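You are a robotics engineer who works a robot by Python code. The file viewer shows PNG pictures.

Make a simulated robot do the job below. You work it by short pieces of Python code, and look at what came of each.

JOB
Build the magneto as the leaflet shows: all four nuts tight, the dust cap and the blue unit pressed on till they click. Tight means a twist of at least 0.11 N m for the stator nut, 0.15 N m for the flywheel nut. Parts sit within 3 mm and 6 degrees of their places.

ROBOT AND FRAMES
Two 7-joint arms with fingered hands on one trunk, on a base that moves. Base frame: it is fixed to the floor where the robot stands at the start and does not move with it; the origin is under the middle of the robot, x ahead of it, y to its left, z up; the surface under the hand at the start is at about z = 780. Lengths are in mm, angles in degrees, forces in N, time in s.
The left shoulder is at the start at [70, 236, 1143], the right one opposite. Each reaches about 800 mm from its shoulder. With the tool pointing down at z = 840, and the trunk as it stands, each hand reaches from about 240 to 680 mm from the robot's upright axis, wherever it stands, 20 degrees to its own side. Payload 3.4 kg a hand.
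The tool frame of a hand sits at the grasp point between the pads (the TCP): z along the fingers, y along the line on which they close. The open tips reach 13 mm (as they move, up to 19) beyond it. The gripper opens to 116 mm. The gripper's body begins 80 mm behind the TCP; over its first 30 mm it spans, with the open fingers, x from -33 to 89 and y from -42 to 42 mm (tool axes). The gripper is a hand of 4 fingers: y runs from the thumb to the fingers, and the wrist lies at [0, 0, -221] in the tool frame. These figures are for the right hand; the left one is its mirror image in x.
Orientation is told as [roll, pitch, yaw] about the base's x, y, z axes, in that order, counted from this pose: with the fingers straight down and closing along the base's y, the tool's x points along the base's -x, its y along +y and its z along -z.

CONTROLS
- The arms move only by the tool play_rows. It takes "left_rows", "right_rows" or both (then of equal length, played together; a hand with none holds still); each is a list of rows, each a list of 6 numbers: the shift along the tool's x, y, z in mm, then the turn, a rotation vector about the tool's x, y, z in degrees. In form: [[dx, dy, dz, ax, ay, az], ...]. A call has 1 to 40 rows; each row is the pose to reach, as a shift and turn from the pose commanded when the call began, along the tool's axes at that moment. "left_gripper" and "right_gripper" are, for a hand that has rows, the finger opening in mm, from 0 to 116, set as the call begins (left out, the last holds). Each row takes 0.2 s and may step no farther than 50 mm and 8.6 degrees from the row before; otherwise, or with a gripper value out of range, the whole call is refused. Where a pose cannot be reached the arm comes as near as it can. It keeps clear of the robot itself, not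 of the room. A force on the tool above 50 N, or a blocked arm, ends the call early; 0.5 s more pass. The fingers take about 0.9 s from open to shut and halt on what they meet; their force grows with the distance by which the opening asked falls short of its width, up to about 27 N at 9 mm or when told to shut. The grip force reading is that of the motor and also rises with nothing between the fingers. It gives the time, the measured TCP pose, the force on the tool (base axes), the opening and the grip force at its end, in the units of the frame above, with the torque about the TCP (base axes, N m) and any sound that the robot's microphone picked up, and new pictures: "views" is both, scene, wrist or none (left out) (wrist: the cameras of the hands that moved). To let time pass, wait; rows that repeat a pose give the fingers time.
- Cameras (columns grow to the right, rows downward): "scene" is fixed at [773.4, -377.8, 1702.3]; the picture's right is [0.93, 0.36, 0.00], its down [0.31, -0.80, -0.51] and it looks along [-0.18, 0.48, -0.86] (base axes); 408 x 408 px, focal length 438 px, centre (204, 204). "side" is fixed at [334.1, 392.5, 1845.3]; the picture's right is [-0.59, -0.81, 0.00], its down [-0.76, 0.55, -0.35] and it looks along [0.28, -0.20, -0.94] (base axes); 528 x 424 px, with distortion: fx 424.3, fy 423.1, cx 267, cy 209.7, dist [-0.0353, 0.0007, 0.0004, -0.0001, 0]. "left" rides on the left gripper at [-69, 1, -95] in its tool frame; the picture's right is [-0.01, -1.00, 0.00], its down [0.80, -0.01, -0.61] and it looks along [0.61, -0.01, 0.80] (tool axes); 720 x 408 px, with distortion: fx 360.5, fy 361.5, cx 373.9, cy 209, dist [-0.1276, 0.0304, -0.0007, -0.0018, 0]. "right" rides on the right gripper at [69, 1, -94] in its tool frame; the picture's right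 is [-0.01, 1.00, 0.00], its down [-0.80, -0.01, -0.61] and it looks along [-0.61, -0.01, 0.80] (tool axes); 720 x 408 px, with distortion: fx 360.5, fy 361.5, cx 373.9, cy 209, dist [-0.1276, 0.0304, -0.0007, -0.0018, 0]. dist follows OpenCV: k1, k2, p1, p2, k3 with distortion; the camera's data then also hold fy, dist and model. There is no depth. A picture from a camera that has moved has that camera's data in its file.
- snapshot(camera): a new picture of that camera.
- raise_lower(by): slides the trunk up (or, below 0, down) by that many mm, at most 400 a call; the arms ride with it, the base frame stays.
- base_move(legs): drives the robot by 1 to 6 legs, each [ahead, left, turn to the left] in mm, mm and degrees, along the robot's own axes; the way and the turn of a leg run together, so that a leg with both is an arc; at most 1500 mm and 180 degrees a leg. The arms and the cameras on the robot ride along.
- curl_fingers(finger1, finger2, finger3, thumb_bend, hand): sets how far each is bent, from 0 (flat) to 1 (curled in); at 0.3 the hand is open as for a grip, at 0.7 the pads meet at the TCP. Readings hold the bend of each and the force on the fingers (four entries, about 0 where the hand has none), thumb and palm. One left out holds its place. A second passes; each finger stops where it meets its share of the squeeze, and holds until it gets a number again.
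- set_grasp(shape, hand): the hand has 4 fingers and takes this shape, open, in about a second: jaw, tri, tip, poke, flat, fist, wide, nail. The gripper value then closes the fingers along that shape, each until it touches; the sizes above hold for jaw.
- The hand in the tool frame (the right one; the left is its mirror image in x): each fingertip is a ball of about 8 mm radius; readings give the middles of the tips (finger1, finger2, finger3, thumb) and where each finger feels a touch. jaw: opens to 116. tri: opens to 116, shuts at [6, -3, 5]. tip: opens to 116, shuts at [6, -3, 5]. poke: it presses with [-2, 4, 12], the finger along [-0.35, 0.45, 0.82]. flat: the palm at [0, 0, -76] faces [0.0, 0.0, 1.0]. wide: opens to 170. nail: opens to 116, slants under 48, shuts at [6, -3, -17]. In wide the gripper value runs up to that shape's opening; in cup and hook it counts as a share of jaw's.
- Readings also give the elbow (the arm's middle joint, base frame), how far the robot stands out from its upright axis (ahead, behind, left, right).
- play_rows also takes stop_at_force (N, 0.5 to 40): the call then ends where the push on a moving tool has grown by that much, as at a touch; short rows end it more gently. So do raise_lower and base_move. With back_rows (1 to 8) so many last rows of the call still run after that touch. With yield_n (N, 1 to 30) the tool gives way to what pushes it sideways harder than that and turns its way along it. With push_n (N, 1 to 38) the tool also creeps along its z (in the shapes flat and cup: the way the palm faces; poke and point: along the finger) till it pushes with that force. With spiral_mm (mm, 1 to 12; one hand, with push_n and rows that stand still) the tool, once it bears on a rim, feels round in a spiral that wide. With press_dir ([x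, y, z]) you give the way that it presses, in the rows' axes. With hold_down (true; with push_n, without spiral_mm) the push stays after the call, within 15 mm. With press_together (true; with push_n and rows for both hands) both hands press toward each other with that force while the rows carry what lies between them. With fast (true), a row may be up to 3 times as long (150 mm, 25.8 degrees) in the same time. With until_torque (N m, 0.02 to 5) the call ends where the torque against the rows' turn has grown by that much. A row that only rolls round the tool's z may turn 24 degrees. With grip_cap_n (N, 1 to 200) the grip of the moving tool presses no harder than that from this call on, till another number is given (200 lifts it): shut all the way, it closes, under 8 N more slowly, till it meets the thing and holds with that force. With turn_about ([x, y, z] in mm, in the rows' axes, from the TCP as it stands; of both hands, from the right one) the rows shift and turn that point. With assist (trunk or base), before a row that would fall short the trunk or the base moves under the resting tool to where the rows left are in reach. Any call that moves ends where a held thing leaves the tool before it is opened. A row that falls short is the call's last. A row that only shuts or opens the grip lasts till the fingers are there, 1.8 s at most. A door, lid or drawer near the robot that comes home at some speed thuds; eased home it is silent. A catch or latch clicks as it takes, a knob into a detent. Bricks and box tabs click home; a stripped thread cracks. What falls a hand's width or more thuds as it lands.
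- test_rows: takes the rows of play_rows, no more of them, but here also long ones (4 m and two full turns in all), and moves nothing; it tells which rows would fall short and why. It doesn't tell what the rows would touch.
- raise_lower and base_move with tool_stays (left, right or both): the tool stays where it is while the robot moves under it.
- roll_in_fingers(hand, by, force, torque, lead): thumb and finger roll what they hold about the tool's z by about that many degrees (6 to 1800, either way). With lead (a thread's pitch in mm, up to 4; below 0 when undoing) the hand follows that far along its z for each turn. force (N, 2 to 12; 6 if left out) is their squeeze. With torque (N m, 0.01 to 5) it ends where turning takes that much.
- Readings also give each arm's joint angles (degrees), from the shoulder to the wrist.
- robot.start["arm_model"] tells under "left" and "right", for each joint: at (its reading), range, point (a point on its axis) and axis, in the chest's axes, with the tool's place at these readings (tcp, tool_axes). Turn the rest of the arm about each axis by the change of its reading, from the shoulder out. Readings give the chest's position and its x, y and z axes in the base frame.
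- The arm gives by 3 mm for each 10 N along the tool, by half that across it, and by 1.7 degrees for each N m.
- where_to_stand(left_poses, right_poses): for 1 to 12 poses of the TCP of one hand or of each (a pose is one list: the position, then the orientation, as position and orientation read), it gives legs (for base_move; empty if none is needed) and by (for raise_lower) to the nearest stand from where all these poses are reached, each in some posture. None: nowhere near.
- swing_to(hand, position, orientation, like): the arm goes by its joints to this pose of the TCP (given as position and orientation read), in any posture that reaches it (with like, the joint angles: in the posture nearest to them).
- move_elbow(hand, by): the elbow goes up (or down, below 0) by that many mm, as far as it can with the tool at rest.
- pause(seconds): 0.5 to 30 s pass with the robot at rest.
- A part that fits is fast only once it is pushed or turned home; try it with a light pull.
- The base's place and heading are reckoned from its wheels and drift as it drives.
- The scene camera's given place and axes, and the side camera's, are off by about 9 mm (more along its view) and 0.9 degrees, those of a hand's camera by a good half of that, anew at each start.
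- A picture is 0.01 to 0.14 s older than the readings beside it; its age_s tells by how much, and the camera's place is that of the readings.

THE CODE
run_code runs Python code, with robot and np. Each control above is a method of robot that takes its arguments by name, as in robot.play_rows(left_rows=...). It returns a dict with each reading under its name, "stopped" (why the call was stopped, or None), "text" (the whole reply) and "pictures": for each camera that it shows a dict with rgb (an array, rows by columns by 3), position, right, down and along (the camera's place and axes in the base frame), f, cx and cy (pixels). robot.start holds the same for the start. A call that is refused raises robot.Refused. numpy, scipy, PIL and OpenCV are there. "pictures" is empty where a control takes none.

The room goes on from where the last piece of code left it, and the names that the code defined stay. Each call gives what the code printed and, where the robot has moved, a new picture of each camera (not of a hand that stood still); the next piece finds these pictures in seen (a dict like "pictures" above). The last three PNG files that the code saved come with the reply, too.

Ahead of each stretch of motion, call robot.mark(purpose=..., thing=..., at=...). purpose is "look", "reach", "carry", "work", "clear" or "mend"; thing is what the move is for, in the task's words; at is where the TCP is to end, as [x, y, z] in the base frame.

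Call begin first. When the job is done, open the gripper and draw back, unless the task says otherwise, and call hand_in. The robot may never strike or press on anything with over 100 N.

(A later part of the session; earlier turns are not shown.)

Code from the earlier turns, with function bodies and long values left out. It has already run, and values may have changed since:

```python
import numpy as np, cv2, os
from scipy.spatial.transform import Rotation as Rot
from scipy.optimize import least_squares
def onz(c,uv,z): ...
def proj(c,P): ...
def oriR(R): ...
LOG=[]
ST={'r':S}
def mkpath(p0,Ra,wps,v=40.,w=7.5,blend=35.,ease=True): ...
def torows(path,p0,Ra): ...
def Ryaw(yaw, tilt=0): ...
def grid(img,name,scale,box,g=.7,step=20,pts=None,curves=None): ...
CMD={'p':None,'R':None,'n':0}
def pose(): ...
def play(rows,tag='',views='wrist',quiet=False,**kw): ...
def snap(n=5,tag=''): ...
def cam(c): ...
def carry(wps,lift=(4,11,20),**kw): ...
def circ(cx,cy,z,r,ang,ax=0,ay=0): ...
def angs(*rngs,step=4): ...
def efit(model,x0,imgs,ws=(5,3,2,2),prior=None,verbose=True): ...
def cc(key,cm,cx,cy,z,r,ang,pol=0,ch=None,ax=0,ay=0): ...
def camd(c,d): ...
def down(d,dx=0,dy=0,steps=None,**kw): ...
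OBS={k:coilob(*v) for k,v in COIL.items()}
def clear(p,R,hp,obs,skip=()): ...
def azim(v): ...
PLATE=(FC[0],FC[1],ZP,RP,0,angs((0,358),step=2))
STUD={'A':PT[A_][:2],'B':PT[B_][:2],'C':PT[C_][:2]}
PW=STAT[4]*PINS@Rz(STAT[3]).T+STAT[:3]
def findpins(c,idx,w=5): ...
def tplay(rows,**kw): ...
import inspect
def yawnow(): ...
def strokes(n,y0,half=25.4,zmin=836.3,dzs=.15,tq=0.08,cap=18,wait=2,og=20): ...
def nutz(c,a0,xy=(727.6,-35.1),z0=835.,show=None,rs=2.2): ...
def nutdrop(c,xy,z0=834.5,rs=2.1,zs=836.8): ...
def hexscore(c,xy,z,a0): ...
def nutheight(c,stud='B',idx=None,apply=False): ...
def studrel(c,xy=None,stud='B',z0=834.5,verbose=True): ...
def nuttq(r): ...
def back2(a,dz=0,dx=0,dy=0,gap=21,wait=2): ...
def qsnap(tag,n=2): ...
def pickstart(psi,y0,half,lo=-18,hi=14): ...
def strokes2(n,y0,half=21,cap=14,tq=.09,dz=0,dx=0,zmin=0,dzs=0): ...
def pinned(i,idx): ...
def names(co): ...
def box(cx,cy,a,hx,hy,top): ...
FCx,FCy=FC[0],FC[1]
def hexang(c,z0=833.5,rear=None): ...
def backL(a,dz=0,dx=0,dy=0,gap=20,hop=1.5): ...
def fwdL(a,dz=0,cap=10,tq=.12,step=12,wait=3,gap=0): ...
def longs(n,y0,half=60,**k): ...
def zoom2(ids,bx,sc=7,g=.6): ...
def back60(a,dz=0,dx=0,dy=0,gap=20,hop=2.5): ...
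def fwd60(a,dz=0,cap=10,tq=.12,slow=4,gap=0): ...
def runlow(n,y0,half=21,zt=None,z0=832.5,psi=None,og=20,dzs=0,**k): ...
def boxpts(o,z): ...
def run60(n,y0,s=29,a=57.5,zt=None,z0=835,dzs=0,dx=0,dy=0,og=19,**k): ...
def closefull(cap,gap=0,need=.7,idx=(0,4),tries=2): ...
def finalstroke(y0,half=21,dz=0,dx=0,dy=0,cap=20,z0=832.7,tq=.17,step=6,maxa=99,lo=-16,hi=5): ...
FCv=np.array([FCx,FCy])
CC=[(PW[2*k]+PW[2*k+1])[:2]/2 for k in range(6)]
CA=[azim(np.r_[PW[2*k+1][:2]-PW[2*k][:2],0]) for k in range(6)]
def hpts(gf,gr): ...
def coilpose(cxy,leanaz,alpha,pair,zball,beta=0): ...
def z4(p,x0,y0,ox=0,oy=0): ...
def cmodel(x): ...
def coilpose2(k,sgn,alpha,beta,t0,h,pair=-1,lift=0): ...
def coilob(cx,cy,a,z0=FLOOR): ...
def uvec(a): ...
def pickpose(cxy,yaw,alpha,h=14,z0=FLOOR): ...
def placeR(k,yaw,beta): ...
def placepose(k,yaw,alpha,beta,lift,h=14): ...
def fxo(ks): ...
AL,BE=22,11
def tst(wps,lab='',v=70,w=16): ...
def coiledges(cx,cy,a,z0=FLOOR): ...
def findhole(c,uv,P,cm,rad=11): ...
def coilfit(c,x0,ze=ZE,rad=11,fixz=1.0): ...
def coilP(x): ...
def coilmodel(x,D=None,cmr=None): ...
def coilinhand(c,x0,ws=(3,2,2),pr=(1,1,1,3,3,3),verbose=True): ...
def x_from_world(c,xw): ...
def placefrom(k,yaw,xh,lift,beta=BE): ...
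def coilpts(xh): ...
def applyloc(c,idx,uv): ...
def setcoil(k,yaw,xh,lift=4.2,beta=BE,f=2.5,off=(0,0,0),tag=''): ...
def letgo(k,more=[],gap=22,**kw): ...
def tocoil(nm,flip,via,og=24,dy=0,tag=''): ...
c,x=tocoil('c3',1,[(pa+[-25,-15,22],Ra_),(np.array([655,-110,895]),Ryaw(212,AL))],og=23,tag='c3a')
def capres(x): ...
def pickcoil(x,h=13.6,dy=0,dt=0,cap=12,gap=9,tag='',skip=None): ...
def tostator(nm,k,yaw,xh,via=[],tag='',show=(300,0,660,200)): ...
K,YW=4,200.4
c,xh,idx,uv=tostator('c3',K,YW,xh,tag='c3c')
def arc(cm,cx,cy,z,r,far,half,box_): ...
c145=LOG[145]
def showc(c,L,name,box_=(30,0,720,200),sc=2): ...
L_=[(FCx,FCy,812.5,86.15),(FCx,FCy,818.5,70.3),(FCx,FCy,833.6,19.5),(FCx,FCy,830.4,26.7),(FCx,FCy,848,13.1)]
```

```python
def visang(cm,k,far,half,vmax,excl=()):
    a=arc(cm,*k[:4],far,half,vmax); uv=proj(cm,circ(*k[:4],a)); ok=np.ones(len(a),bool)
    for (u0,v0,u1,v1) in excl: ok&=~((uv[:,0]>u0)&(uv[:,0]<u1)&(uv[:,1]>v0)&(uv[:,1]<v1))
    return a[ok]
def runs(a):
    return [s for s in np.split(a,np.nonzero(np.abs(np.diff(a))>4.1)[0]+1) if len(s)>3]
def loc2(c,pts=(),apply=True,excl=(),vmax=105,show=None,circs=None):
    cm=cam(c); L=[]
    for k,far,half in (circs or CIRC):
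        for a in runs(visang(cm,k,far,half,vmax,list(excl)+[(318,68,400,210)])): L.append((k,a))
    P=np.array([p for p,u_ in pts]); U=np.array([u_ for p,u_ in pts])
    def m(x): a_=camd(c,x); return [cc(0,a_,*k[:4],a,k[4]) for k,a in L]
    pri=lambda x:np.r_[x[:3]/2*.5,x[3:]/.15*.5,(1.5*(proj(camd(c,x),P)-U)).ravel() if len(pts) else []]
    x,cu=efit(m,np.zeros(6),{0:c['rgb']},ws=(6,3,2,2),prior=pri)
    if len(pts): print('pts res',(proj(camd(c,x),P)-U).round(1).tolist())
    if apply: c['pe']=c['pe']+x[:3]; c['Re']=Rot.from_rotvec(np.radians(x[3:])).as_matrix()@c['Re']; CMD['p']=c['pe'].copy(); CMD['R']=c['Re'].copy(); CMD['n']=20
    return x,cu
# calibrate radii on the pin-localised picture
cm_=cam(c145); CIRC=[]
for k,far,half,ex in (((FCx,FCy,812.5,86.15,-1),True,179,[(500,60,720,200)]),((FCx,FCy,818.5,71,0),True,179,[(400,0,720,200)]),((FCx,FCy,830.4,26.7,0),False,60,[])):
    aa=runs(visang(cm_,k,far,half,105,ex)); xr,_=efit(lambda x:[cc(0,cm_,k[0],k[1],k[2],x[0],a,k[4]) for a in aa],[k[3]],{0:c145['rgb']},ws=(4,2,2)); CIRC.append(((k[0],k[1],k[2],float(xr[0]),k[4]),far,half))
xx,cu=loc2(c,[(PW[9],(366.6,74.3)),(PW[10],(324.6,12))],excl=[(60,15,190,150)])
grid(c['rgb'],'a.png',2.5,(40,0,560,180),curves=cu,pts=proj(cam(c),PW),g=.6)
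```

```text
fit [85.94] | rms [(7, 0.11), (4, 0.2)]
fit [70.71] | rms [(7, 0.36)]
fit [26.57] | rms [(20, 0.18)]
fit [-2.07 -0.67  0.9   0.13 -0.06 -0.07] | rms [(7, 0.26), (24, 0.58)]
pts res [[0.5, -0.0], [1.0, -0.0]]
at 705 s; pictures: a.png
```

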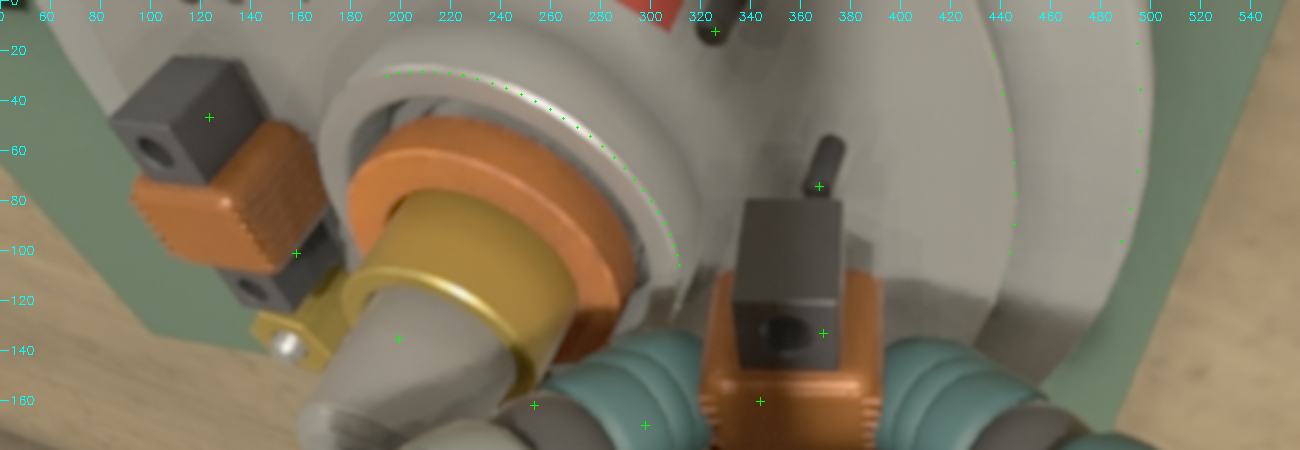

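```python
r=setcoil(K,YW,xh,lift=4.0,tag='c3d')
c=snap(tag='c3d'); xh3,cu=coilinhand(c,xh,pr=(1,1,.05,2,2,2)); print('lift',(pose()[0]+pose()[1]@coilP(xh3)[0])[2]-818.5)
grid(c['rgb'],'a.png',4,(230,20,510,230),pts=proj(cam(c),PW),g=.6)
```

```text
shift [  2.83   0.59 -16.64]
rows 7 innov [ 1.83 -0.09 -1.24] [-0.39  0.09 -0.08]
t 706.5 stopped: None
  pos [714.8, -41.0, 844.5] [13.1, 20.9, -155.5] est [713.09 -40.81 846.58] [  12.81   21.22 -155.45]
  F [0.3, -1.6, 0.8] M [-0.01, -0.01, 0.04] gap 14.7 grip 11.6 ff [12.8, 0.1, 0.0, 0.2, 11.2, 0.1]
  tips [[-19.1, 15.4, 5.5], [20.3, 4.9, 0.6], [19.3, -5.9, 1.0], [-19.4, -15.4, 4.3]] bend [0.65, 0.72, 0.72, 0.65]
  q [50.4, 68.7, -62.6, 112.2, 50.1, -77.4, 13.0] elbow [525.1, 261.3, 1082.6] chest z 1147.6
  * left_touch [[-19.1, 10.6, 5.3], None, None, [-18.7, -9.5, 3.8]]
LOG 151 c3d
fit [-1.42  0.83 -0.28 -0.94  1.23  0.23] | rms [(6, 0.63), (8, 0.14), (7, 0.39), (5, 0.16), (8, 0.26), (6, 1.06), (5, 0.16), (8, 0.28), (14, 0.32), (9, 0.87)]
lift 3.93100752458281
at 707 s; pictures: scene, left, side, a.png
```

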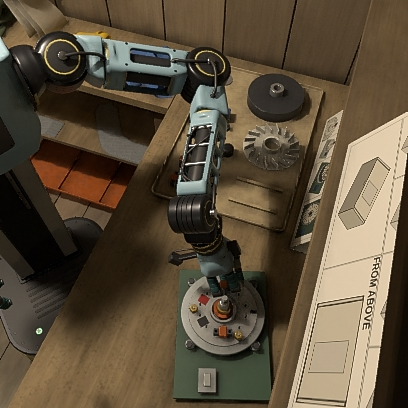

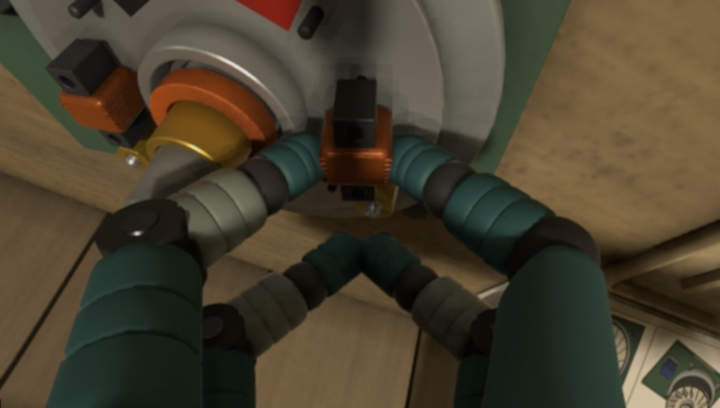

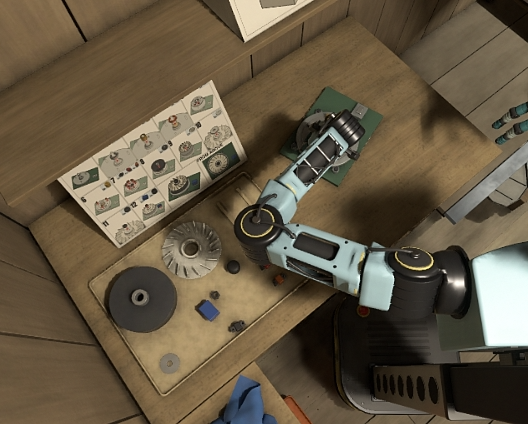

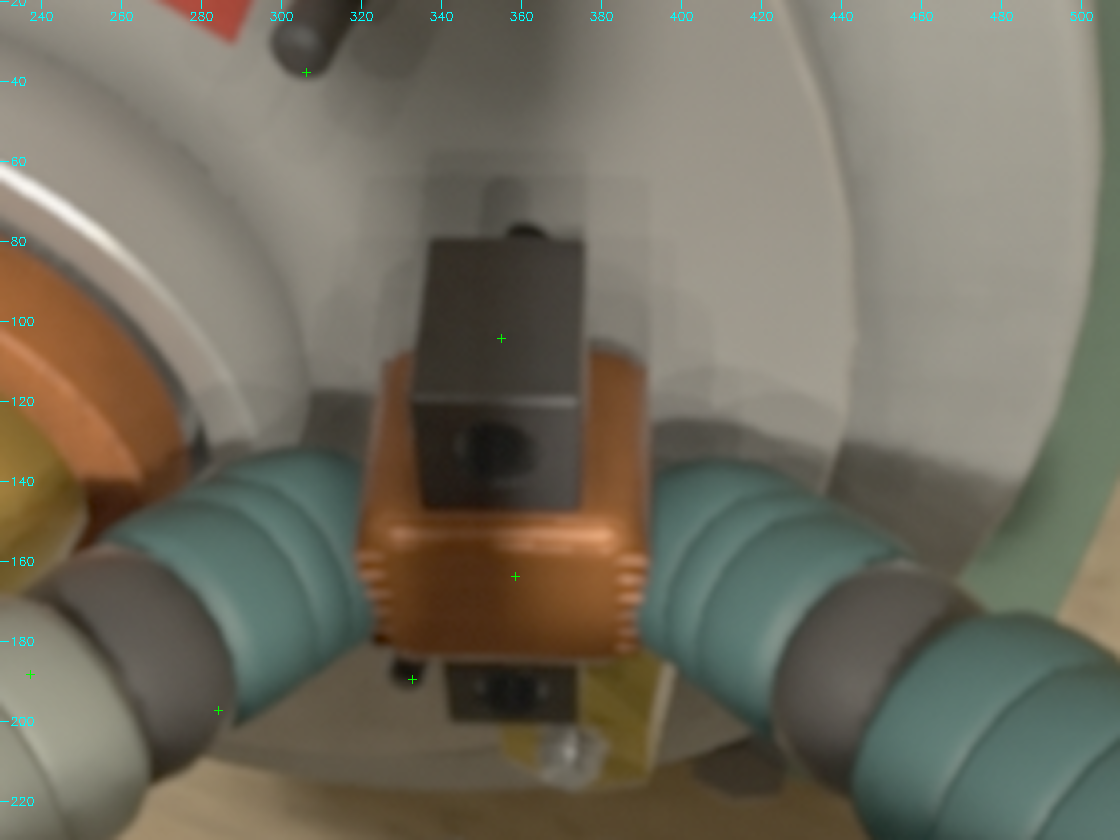

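```python
def nextcoil(k,nm,flip,via,tag=''):
    o=OBS[nm][0]; gp=pickpose(o[1:3],o[3]+180*flip,AL); hv=(gp[0]+[0,0,22],gp[1]); pa,Ra_=pose()
    d=(via[-1][0] if via else pa)-hv[0]; d[2]=0; d*=35/np.linalg.norm(d)
    OBS['n%d'%k]=coilob(*CC[k],CA[k],818.5); wps=via+[(hv[0]+d+[0,0,18],hv[1]),hv]
    out=uvec(azim(np.r_[CC[k]-FCv,0])); cl=[clear(p_,R_,hpts([22],[22]),OBS) for p_,R_ in mkpath(pa+out*5+[0,0,19],Ra_,wps,v=42,w=8.3,blend=30)]
    if min(c_[0] for c_ in cl)<5: print(cl); raise RuntimeError
    robot.mark(purpose='reach',thing='coil',at=[round(float(v)) for v in gp[0]])
    r=letgo(k,wps,v=42,w=8.3,blend=30,tag=tag)
    c=snap(tag=tag); x,cu=coilfit(c,list(o[1:4]))
    grid(c['rgb'],'a.png',4,(200,10,520,210),curves=cu,g=.55); return c,x
pa,Ra_=pose()
c,x=nextcoil(4,'c2',0,[(pa+[-22,45,42],Ra_)],tag='c2a')
```

```text
[-0.2, 0.4, 3.7, 6.3, 9.5, 20.4, 49.9, 56.9, 62.7, 74.6, 81.6, 68.9, 58.4, 51.1, 47.9, 48.2, 46.3, 44.1, 34.2, 29.9, 27.2, 13.5, 12.6]
rows 23 innov [ 1.93 -0.36 -1.84] [-0.09  0.03  0.2 ]
t 712.3 stopped: None
  pos [485.7, 232.3, 829.0] [0.1, 22.0, 93.0] est [485.04 232.78 829.93] [ 0.02 22.03 92.9 ]
  F [0.2, -0.8, -0.3] M [-0.02, 0.02, 0.0] gap 20.8 grip 0.0 ff [0.0, 0.0, 0.0, 0.0, 0.0, 0.1]
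  tips [[-19.3, 19.5, 5.1], [18.5, 19.5, 5.3], [18.7, -18.8, 5.5], [-19.4, -19.2, 5.1]] bend [0.62, 0.63, 0.63, 0.63]
  q [62.6, 144.1, -107.8, 133.1, 112.5, -43.4, -172.9] elbow [259.5, 387.8, 1232.0] chest z 1143.3
LOG 152 c2a
holes [([352.52160709020524, 83.14799699224793], 1.35), ([354.5940537083564, 144.648462924873], 1.53)]
coil [481.61 245.76  92.07 799.54] [-0.   0.6  0.  -0.9  0.5]
at 712 s; pictures: scene, left, side, a.png
```

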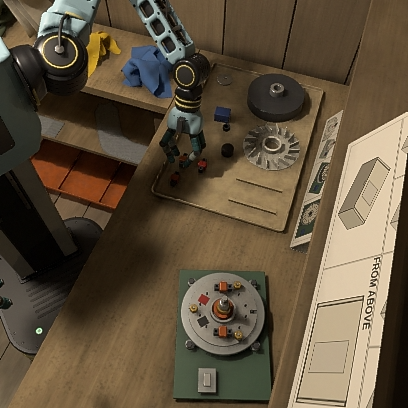

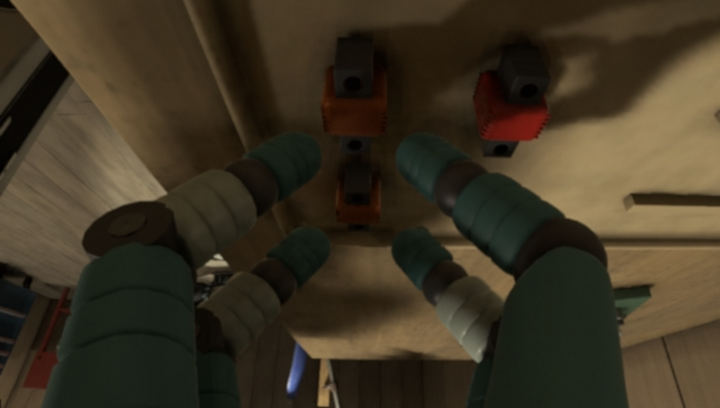

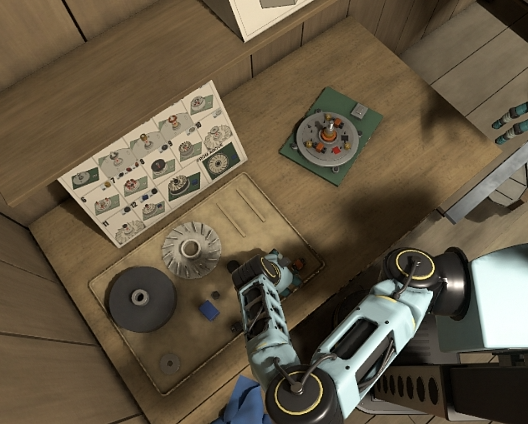

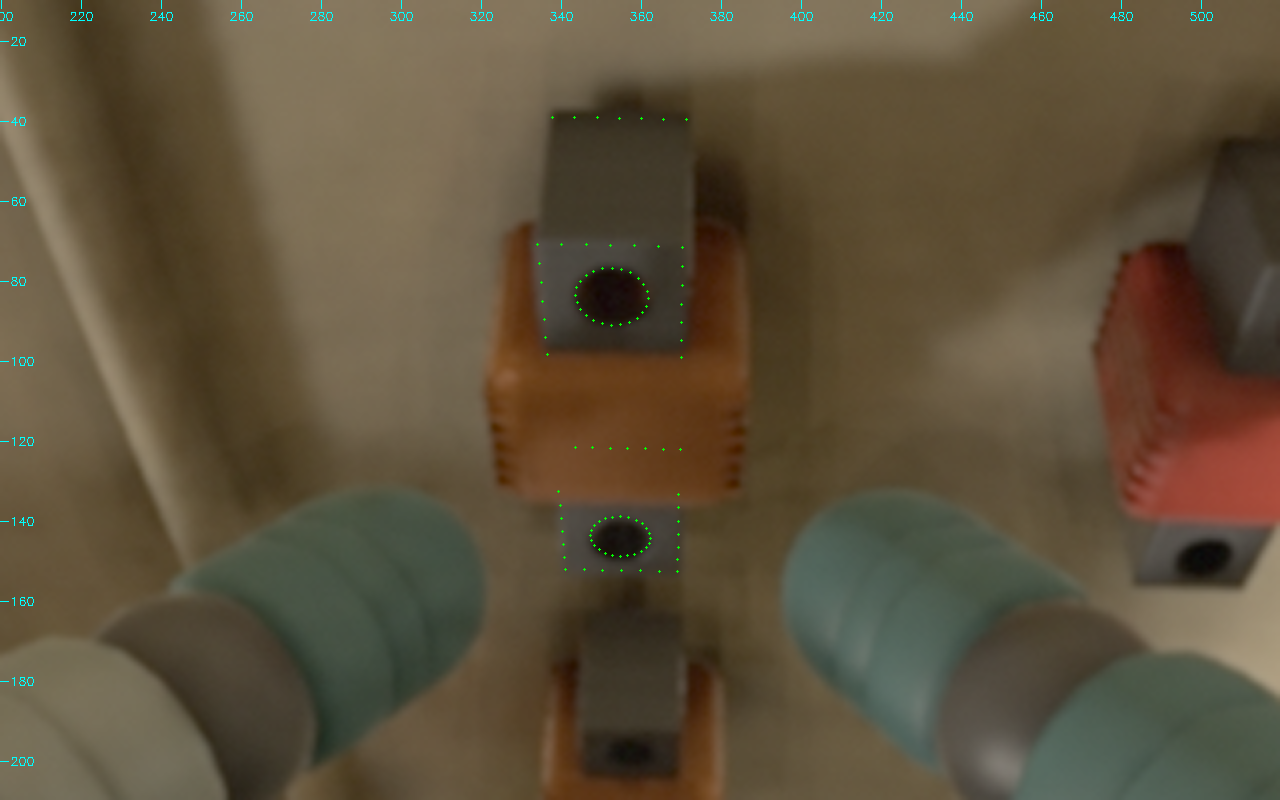

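```python
CMD['p']=np.array([485.9,232.5,829.0]); CMD['n']=4; c['pe']=CMD['p'].copy(); x,cu=coilfit(c,list(x[:3]),fixz=.3)
pg,Rg=pickpose(x[:2],x[2],AL); pa,Ra_=pose(); print(robot.test_rows(left_rows=torows([(pg+[0,0,z],Rg) for z in (15,8,0)],pa,Ra_))['text'].split('\n')[0])
src=inspect.getsource(pickcoil).replace("r=play(rows_,stop_at_force=2.5,tag=tag,quiet=True)","r=play(rows_,stop_at_force=2.5,tag=tag,quiet=True,**({'left_gripper':og} if og else {}))").replace("skip=None):","skip=None,og=None):"); exec(src,globals())
xh=pickcoil(x,tag='c2b',skip='c2',og=26)
```

```text
holes [([352.03677172433873, 83.2882617817028], 1.35), ([354.66660297395526, 144.4558410174334], 1.54)]
coil [482.43 245.88  92.4  799.03] [-0.   0.4  0.  -0.5  0.1]
every row is in reach
clear (8.8, 'rim')
None [0.4, 0.2, -0.7] [0.0, 0.0, 0.0, 0.0, 0.0, 0.0] None
rows 1 innov [-0.24  0.1  -0.28] [-0.07  0.05  0.01]
t 715.4 stopped: None
  pos [482.3, 230.8, 807.6] [0.1, 22.1, 92.5] est [483.34 230.1  808.15] [ 0.04 22.05 92.43]
  F [-0.5, 0.0, -0.5] M [0.04, 0.0, -0.03] gap 14.5 grip 12.0 ff [11.4, 0.0, 0.0, 0.0, 11.4, 0.1]
  tips [[-19.0, 17.4, 4.4], [18.9, 6.1, 0.3], [19.1, -6.0, 0.1], [-18.7, -14.2, 4.4]] bend [0.64, 0.72, 0.72, 0.65]
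  q [63.5, 141.1, -111.7, 131.8, 109.8, -40.5, -172.4] elbow [270.9, 389.6, 1218.5] chest z 1142.9
  * left_mean force [0.33, -0.01, -0.18]
  * left_touch [[-18.8, 11.0, 3.7], None, None, [-18.1, -9.0, 4.0]]
  * right_mean force [-0.05, -0.15, 0.12]
LOG 153 c2b
fit [-0.8   1.61  0.3  -4.42  1.54 -0.39] | rms [(1, 0.99), (1, 1.15), (5, 0.25), (5, 0.56), (5, 0.25), (5, 0.21), (3, 0.44), (15, 0.58), (18, 0.62)]
at 715 s; pictures: scene, left, side, a.png
```

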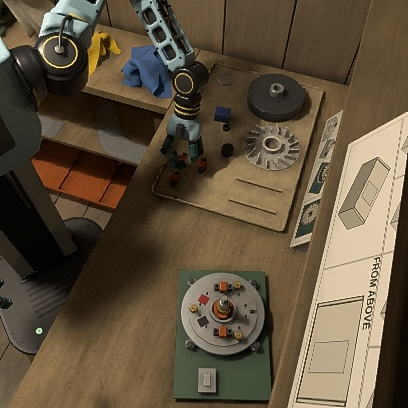

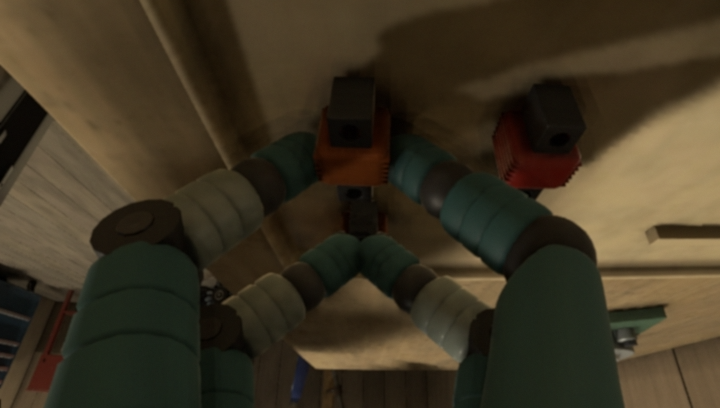

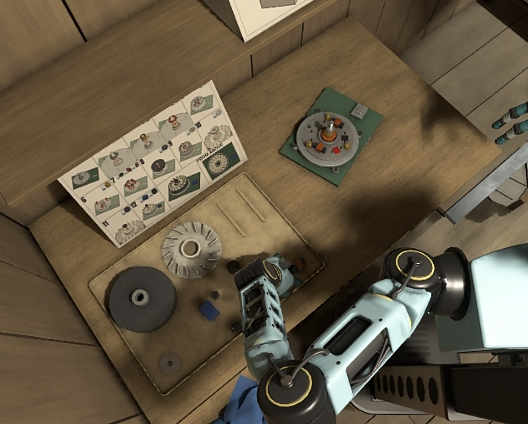

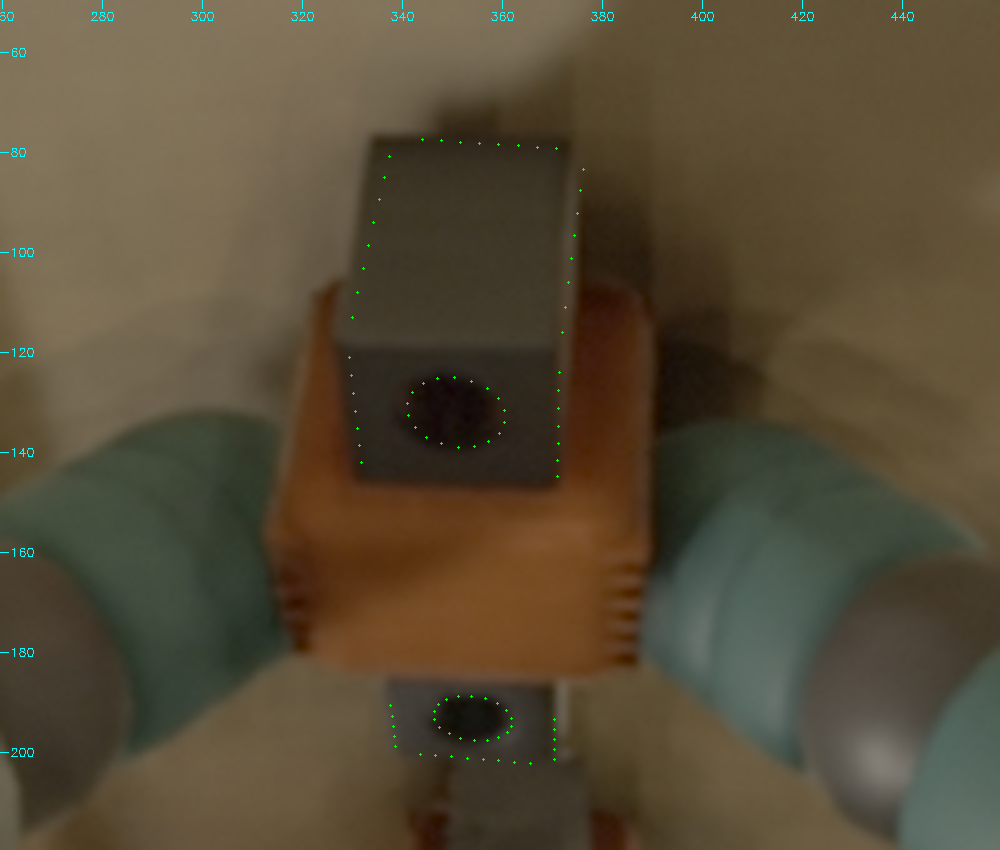

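```python
xh,cu=coilinhand(LOG[-1],[-.1,1.9,.8,-.5,0,-.5],pr=(1,1,.02,.05,.1,1))
K,YW=3,140.4
c,xh,idx,uv=tostator('c2',K,YW,xh,via=[(np.array([715,25,880]),Ryaw(132,AL))],tag='c2c')
```

```text
fit [-0.11  1.8   0.81 -0.5   0.79 -0.19] | rms [(6, 1.25), (6, 0.27), (7, 1.3), (5, 0.21), (7, 0.27), (7, 0.14), (5, 0.06), (3, 0.56), (15, 0.55), (18, 0.58)]
[20.0, 33.0, 38.1, 49.6, 48.2, 50.9, 57.6, 74.2, 59.1, 39.5, 23.9, 19.1, 9.2, 5.1]
rows 16 innov [0.03 0.77 1.47] [-0.04 -0.27  0.05]
t 719.1 stopped: None
  pos [762.1, -62.5, 862.9] [12.2, 20.9, 145.0] est [763.03 -63.22 861.85] [ 12.26  20.83 145.02]
  F [0.4, 0.2, -1.0] M [0.01, -0.07, -0.01] gap 14.0 grip 12.2 ff [11.1, 0.0, 0.0, 0.0, 11.4, 0.1]
  tips [[-19.3, 16.1, 3.9], [18.9, 6.1, 0.3], [18.6, -6.0, 1.0], [-18.7, -14.2, 4.4]] bend [0.65, 0.72, 0.72, 0.65]
  q [58.0, 68.9, -63.9, 91.4, 83.0, -62.3, -71.6] elbow [534.4, 259.0, 1091.7] chest z 1145.3
  * left_touch [[-19.0, 11.0, 3.8], None, None, [-19.1, -9.0, 3.6]]
LOG 154 c2c
fit [ 0.53  1.06  0.82 -1.08  1.32  0.05] | rms [(7, 0.07), (8, 0.04), (7, 0.99), (5, 0.23), (6, 1.14), (7, 0.62), (5, 0.12), (8, 0.17), (18, 0.16), (5, 1.12)]
[0, 1, 7] [[106.2, 39.8], [145.4, 93.7], [357.7, 68.7]] [[-2.9, 1.7], [-0.3, -2.5], [-4.6, 2.5]]
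at 719 s; pictures: scene, left, side, a.png
```

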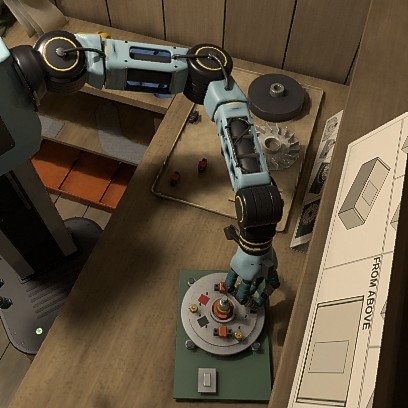

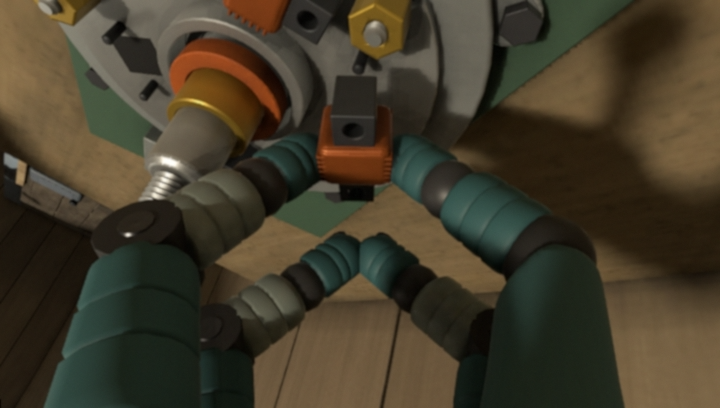

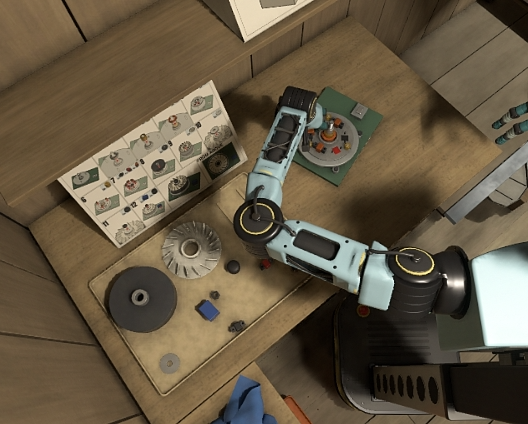

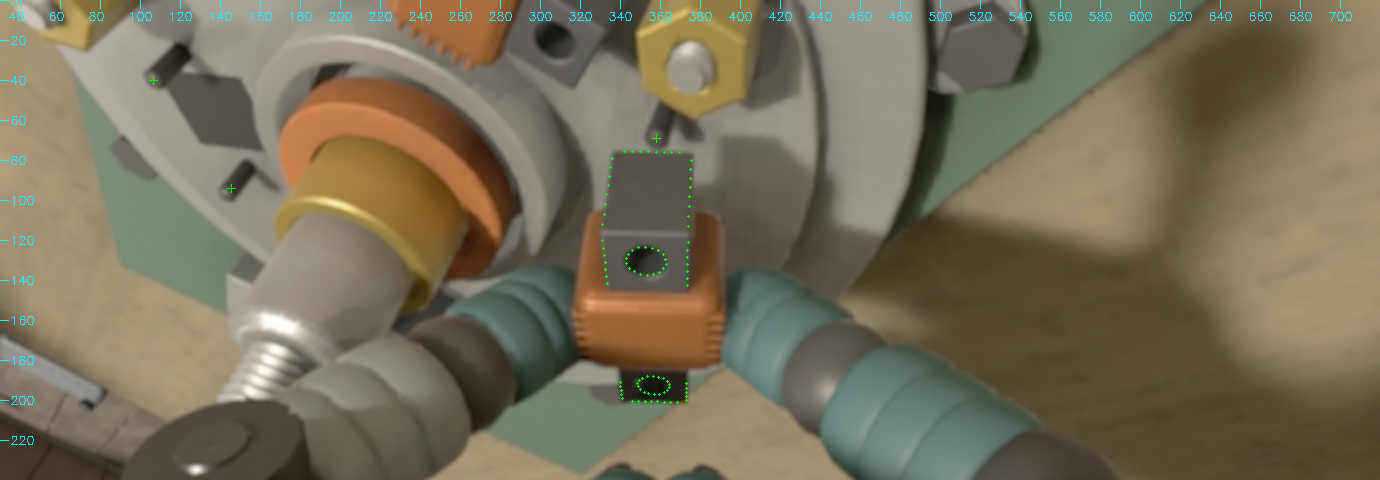

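```python
xh=np.array([.4,1.06,.8,-1.0,1.2,0.05])
applyloc(c,[0,1,7],np.array([(106.2,39.5),(143.2,96.8),(357.7,68.3)])); print(pose()[0])
r=setcoil(K,YW,xh,lift=4.0,tag='c2d')
c=snap(tag='c2d'); xh3,cu=coilinhand(c,xh,pr=(1,1,.05,2,2,2)); print('lift',(pose()[0]+pose()[1]@coilP(xh3)[0])[2]-818.5)
grid(c['rgb'],'a.png',4,(230,20,510,230),pts=proj(cam(c),PW),g=.6)
```

```text
loc [ 0.41  1.52 -0.39 -0.07  0.02  0.09] 0.3
[763.44 -61.71 861.46]
shift [ -0.62  -2.99 -16.18]
rows 7 innov [-0.07 -0.39  3.83] [ 0.21  0.01 -0.17]
t 721.0 stopped: stopped in row 7 (left hand): the force on the tool changed by as much as was asked; the commanded pose now lies on the row's line, as far along as the tool got
  pos [762.2, -64.8, 849.5] [12.7, 20.2, 144.7] est [762.74 -65.09 849.11] [ 12.63  20.22 144.64]
  F [-0.2, 1.1, 0.8] M [0.01, -0.01, 0.0] gap 14.0 grip 11.9 ff [11.3, 0.1, 0.1, 0.0, 11.4, 0.0]
  tips [[-19.3, 16.1, 3.9], [18.9, 6.1, 0.3], [18.6, -6.0, 1.0], [-18.7, -14.2, 4.4]] bend [0.65, 0.72, 0.72, 0.65]
  q [57.2, 67.2, -64.2, 89.1, 83.2, -61.8, -73.0] elbow [538.0, 252.9, 1085.2] chest z 1145.3
  * left_touch [[-18.8, 10.8, 4.0], None, None, [-19.2, -8.6, 3.5]]
  * stopped in row 7 (left hand) the force on the tool changed by as much as was asked; the commanded pose now lies on the row's line, as far along as the tool got
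LOG 155 c2d
fit [ 0.39  1.04  0.83 -0.85  0.91 -0.05] | rms [(5, 0.06), (8, 0.19), (7, 1.3), (5, 0.11), (4, 0.85), (7, 0.45), (5, 0.06), (8, 0.1), (18, 0.12), (7, 1.34)]
lift 7.887455151461609
at 721 s; pictures: scene, left, side, a.png
```

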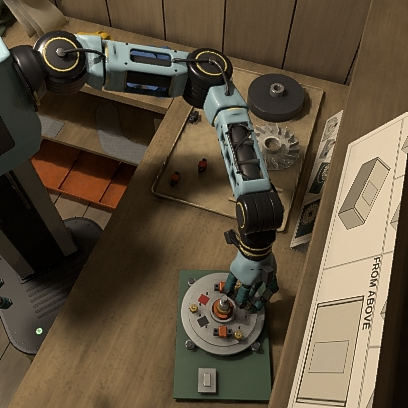

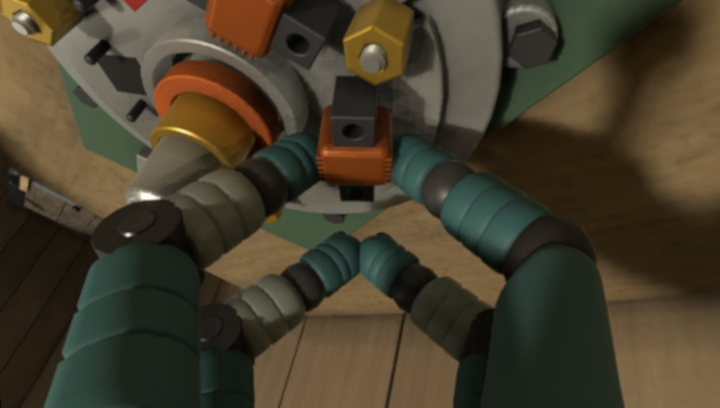

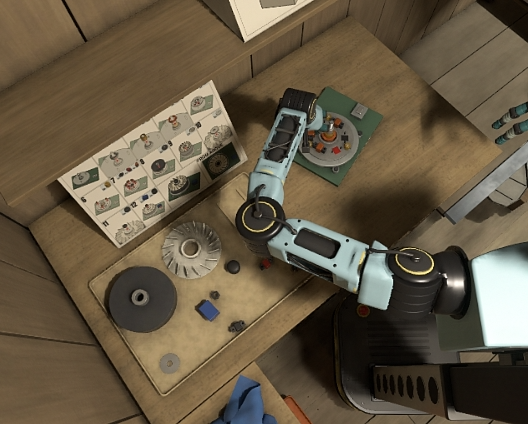

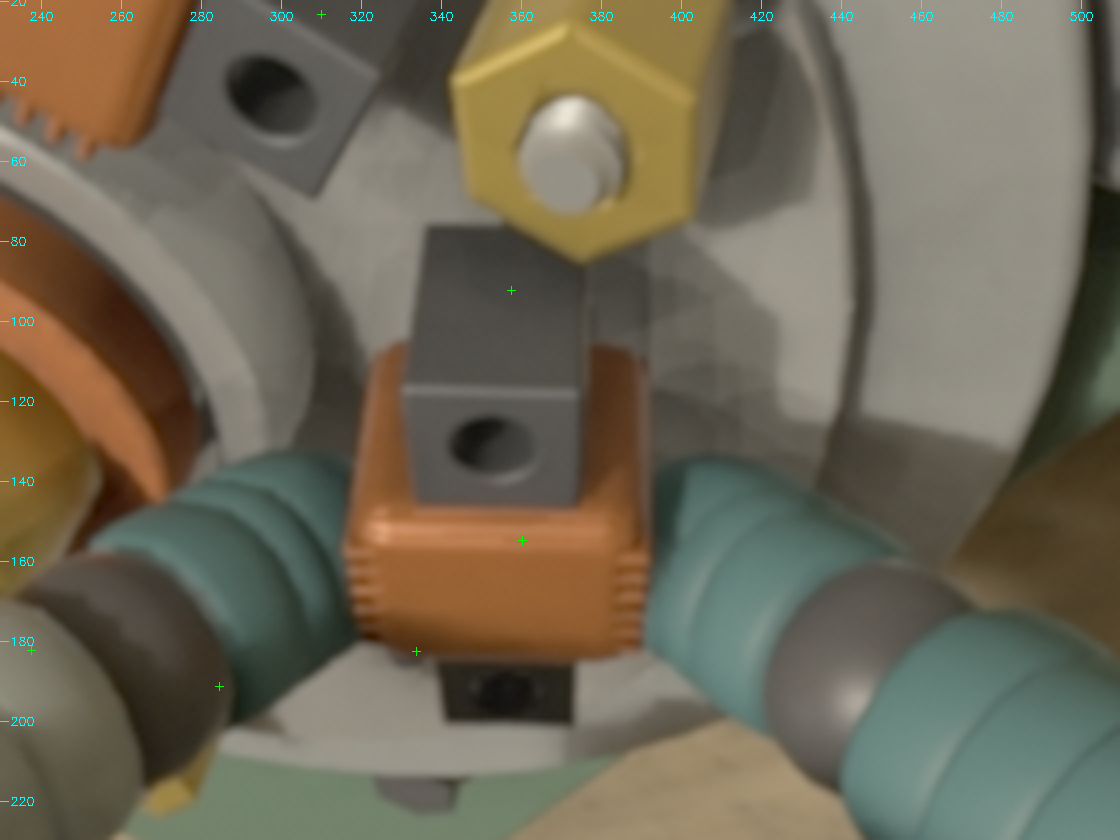

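```python
uv0=proj(cam(c),PW); uvp=findpins(c,[0,1],5); print(uvp,uv0[[0,1,5]])
grid(c['rgb'],'a.png',6,(60,20,230,150),pts=np.r_[uvp,uv0[[0,1]]],g=.6,step=10)
grid(c['rgb'],'b.png',8,(300,160,400,230),pts=uv0,g=.6,step=10)
print(proj(cam(LOG[154]),[*STUD['B'],835.9]),proj(cam(c),[*STUD['B'],835.9]))
grid(LOG[154]['rgb'],'c.png',8,(330,0,430,90),pts=proj(cam(LOG[154]),np.r_[PW,[[*STUD['B'],835.9]]]),g=.6,step=10)
```

```text
[[ 88.75  59.99]
 [129.6  118.32]] [[ 92.18  59.64]
 [133.36 117.82]
 [333.57 182.28]]
[[372.13  39.15]] [[372.44  64.45]]
at 721 s; pictures: a.png, b.png, c.png
```

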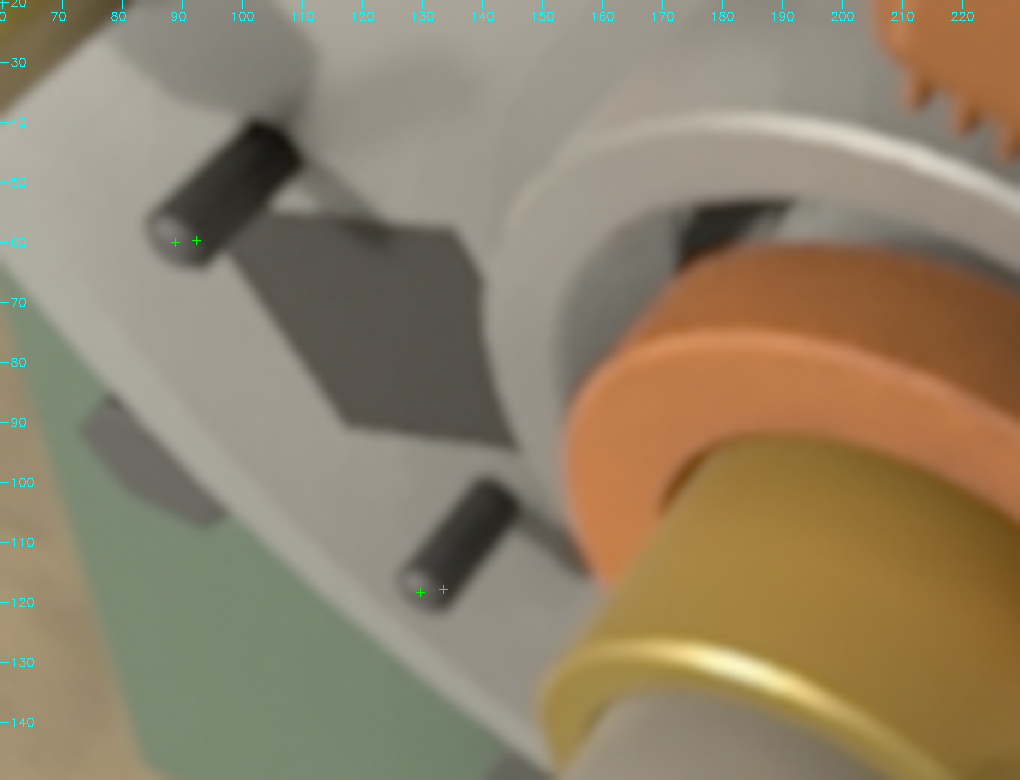

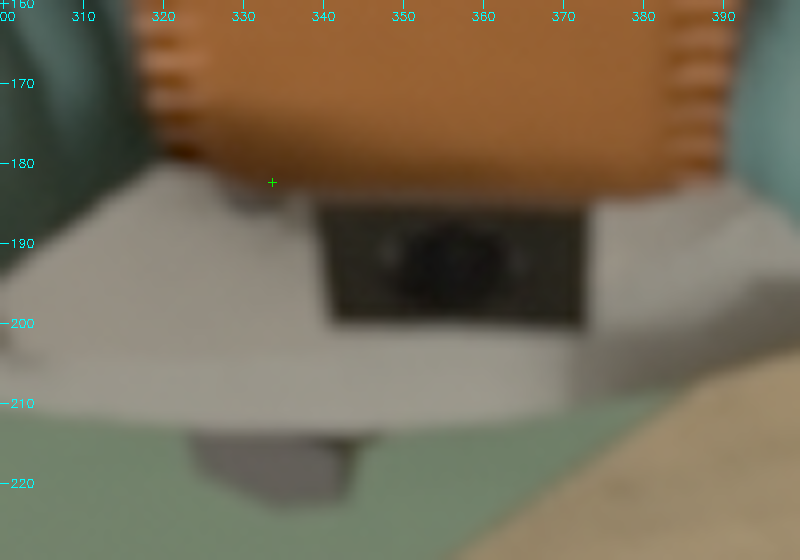

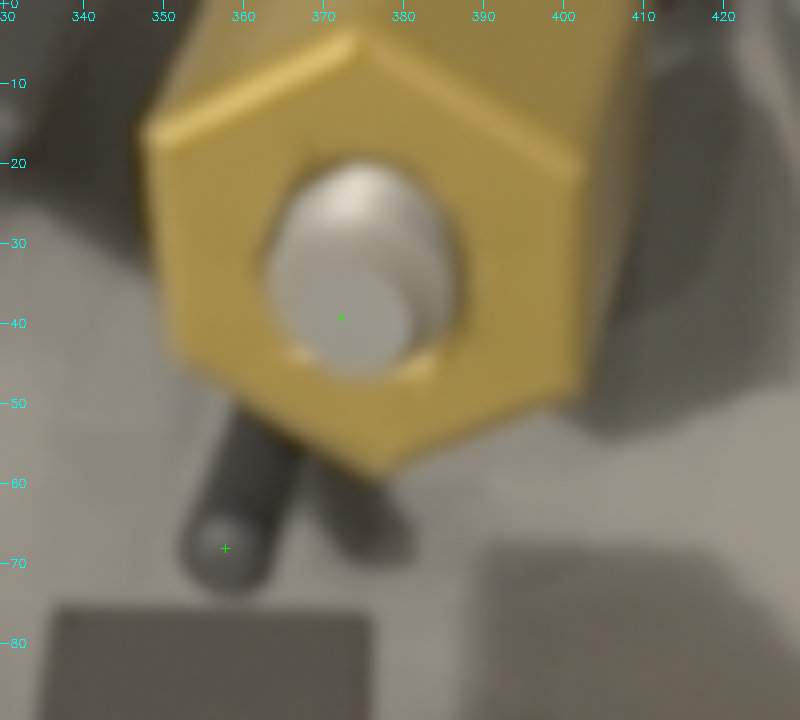

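```python
SB=onz(cam(LOG[154]),(373.3,39.5),835.9); print(SB)
def locpts(c,P,U,apply=True):
    P=np.array(P);U=np.array(U); r=least_squares(lambda x:np.r_[(proj(camd(c,x),P)-U).ravel(),x[:3]/3*.4,x[3:]/.2*.4],np.zeros(6)); xx=r.x; print('loc',xx.round(2),r.fun[:-6].round(1))
    if apply: c['pe']=c['pe']+xx[:3]; c['Re']=Rot.from_rotvec(np.radians(xx[3:])).as_matrix()@c['Re']; CMD['p']=c['pe'].copy(); CMD['R']=c['Re'].copy(); CMD['n']=20
locpts(c,[PW[0],PW[1],PW[5],SB],[(88.8,59.7),(129.7,118),(331.3,183.2),(371.8,65.8)])
def holeoff(k,xh):
    pa,Ra_=pose(); b,Rk=coilP(xh); H=[pa+Ra_@(b+Rk@[s*13.8,0,0]) for s in (1,-1)]; out=uvec(azim(np.r_[CC[k]-FCv,0])); t=Ra_@Rk[:,0]; t[2]=0; t/=np.linalg.norm(t)
    for h_ in H:
        P=PW[2*k:2*k+2]; q=P[np.argmin(np.linalg.norm(P-h_,axis=1))]; d=h_-q; print('hole-pin: outward %.2f toward camera %.2f up %.2f'%(d@out,d@t,d[2]))
holeoff(3,xh3)
```

```text
[727.53 -34.3  835.9 ]
loc [ 0.5   0.23 -0.79  0.09 -0.    0.24] [-0.3 -0.1  0.5  0.1  0.2  0.1 -0.1 -0. ]
hole-pin: outward -0.05 toward camera 0.01 up -1.15
hole-pin: outward -0.11 toward camera -0.62 up -1.37
at 721 s; pictures: none, as the robot has not moved
```

```python
t_=uvec(140.4); r=down(3.2,.3*t_[0],.3*t_[1],steps=[1,1,1.2],hold=2,stop_at_force=6,tag='c2e')
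c=snap(tag='c2e'); xh3,cu=coilinhand(c,xh3,pr=(1,1,.05,2,2,2)); print('lift',(pose()[0]+pose()[1]@coilP(xh3)[0])[2]-818.5)
grid(c['rgb'],'a.png',4,(230,20,510,230),pts=proj(cam(c),np.r_[PW,[SB]]),g=.6)
```

```text
rows 5 innov [-0.9  -0.05  3.03] [-0.07 -0.01 -0.21]
t 722.1 stopped: None
  pos [762.2, -64.9, 849.0] [12.7, 20.2, 144.7] est [762.94 -64.67 845.39] [ 12.56  20.17 144.84]
  F [0.3, 0.3, 5.7] M [0.06, 0.08, -0.03] gap 14.0 grip 11.5 ff [12.5, 0.1, 0.0, 0.0, 11.7, 0.0]
  tips [[-19.3, 16.1, 3.9], [18.9, 6.1, 0.3], [18.6, -6.0, 1.0], [-17.9, -14.9, 4.1]] bend [0.65, 0.72, 0.72, 0.65]
  q [57.0, 67.2, -64.2, 89.1, 83.2, -61.6, -73.0] elbow [532.4, 253.8, 1087.1] chest z 1145.7
  * left_mean force [0.39, 0.02, 5.37]
  * left_touch [[-18.4, 11.2, 3.7], None, None, [-17.8, -8.6, 4.2]]
  * right_mean force [0.15, -0.36, 0.04]
LOG 156 c2e
fit [ 1.05  1.04  2.02 -1.35  0.61 -0.15] | rms [(5, 0.65), (8, 0.03), (7, 0.88), (5, 0.05), (4, 0.93), (7, 0.46), (5, 0.05), (8, 0.23), (18, 0.14), (7, 1.09)]
lift 5.338568271455301
at 722 s; pictures: scene, side, a.png
```

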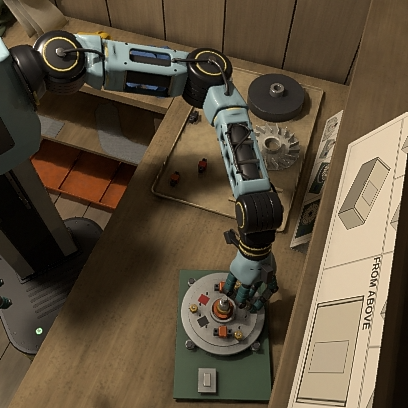

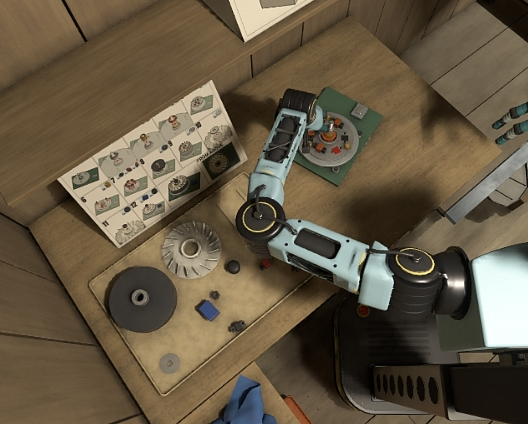

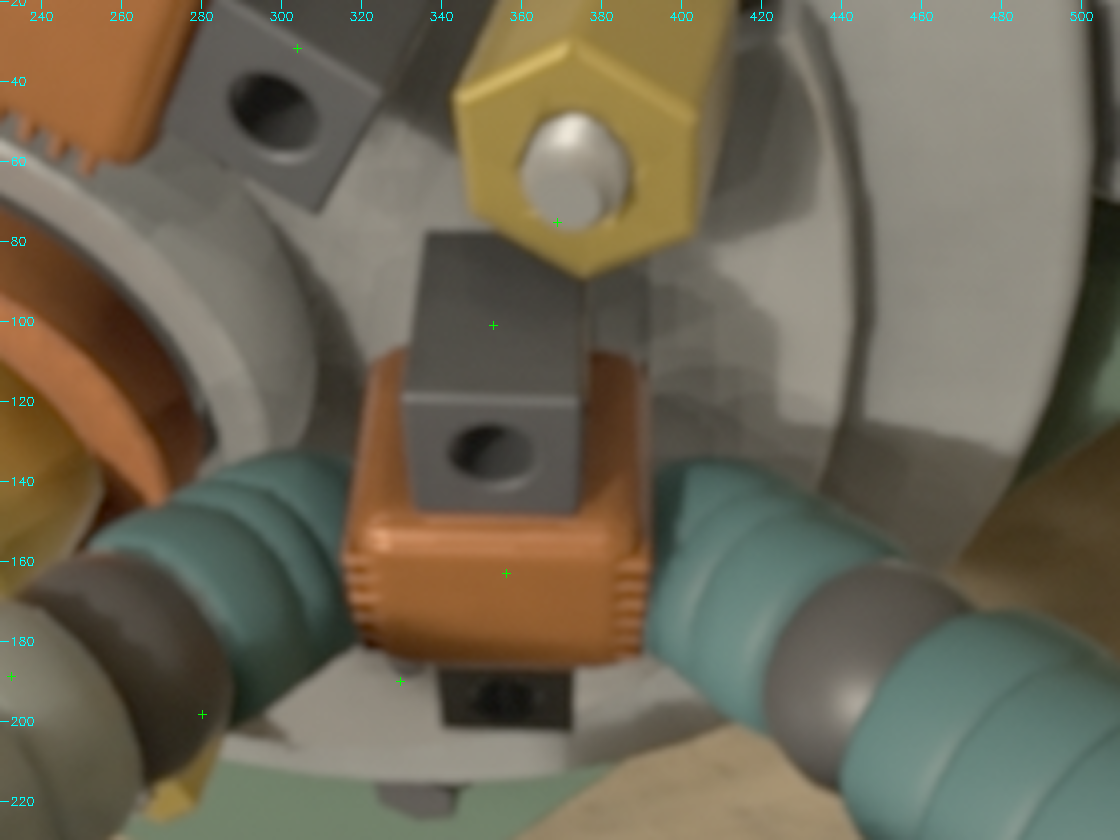

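```python
pa,Ra_=pose(); path=[(pa+t_*a+[0,0,z],Ra_) for a,z in ((-.3,2.2),(-1.2,2.6),(-2,2.4),(-2,1.4),(-2,.3),(-2,-.6),(-2,-.6),(-2,-.6))]
r=play(torows(path,pa,Ra_),tag='c2f')
c=snap(tag='c2f'); xh3,cu=coilinhand(c,xh3,pr=(1,1,.05,2,2,2))
grid(c['rgb'],'a.png',4,(230,20,510,230),pts=proj(cam(c),np.r_[PW,[SB]]),g=.6)
```

```text
rows 8 innov [-1.34 -0.93  0.69] [-0.08 -0.13 -0.11]
t 724.0 stopped: None
  pos [762.0, -67.5, 845.8] [12.6, 20.3, 144.8] est [764.21 -66.13 844.93] [ 12.56  20.2  144.82]
  F [0.7, -0.6, -1.0] M [-0.02, -0.02, 0.0] gap 13.9 grip 12.3 ff [11.0, 0.1, 0.0, 0.0, 11.5, 0.0]
  tips [[-19.3, 16.1, 3.9], [18.9, 6.1, 0.3], [18.6, -6.0, 1.0], [-17.9, -14.9, 4.1]] bend [0.65, 0.72, 0.72, 0.65]
  q [56.9, 66.8, -64.2, 88.8, 82.9, -61.4, -73.0] elbow [535.7, 250.5, 1086.3] chest z 1146.3
  * left_mean force [0.72, -0.25, -0.42]
  * left_touch [[-19.1, 10.7, 4.0], None, None, [-19.0, -9.2, 3.4]]
  * right_mean force [0.07, 0.55, -0.56]
LOG 157 c2f
fit [ 1.37  0.89  2.03 -1.33 -0.53 -0.33] | rms [(5, 0.26), (8, 0.04), (7, 0.38), (5, 0.01), (3, 0.48), (6, 0.25), (5, 0.05), (8, 0.08), (3, 0.34), (11, 0.68)]
at 724 s; pictures: scene, side, a.png
```

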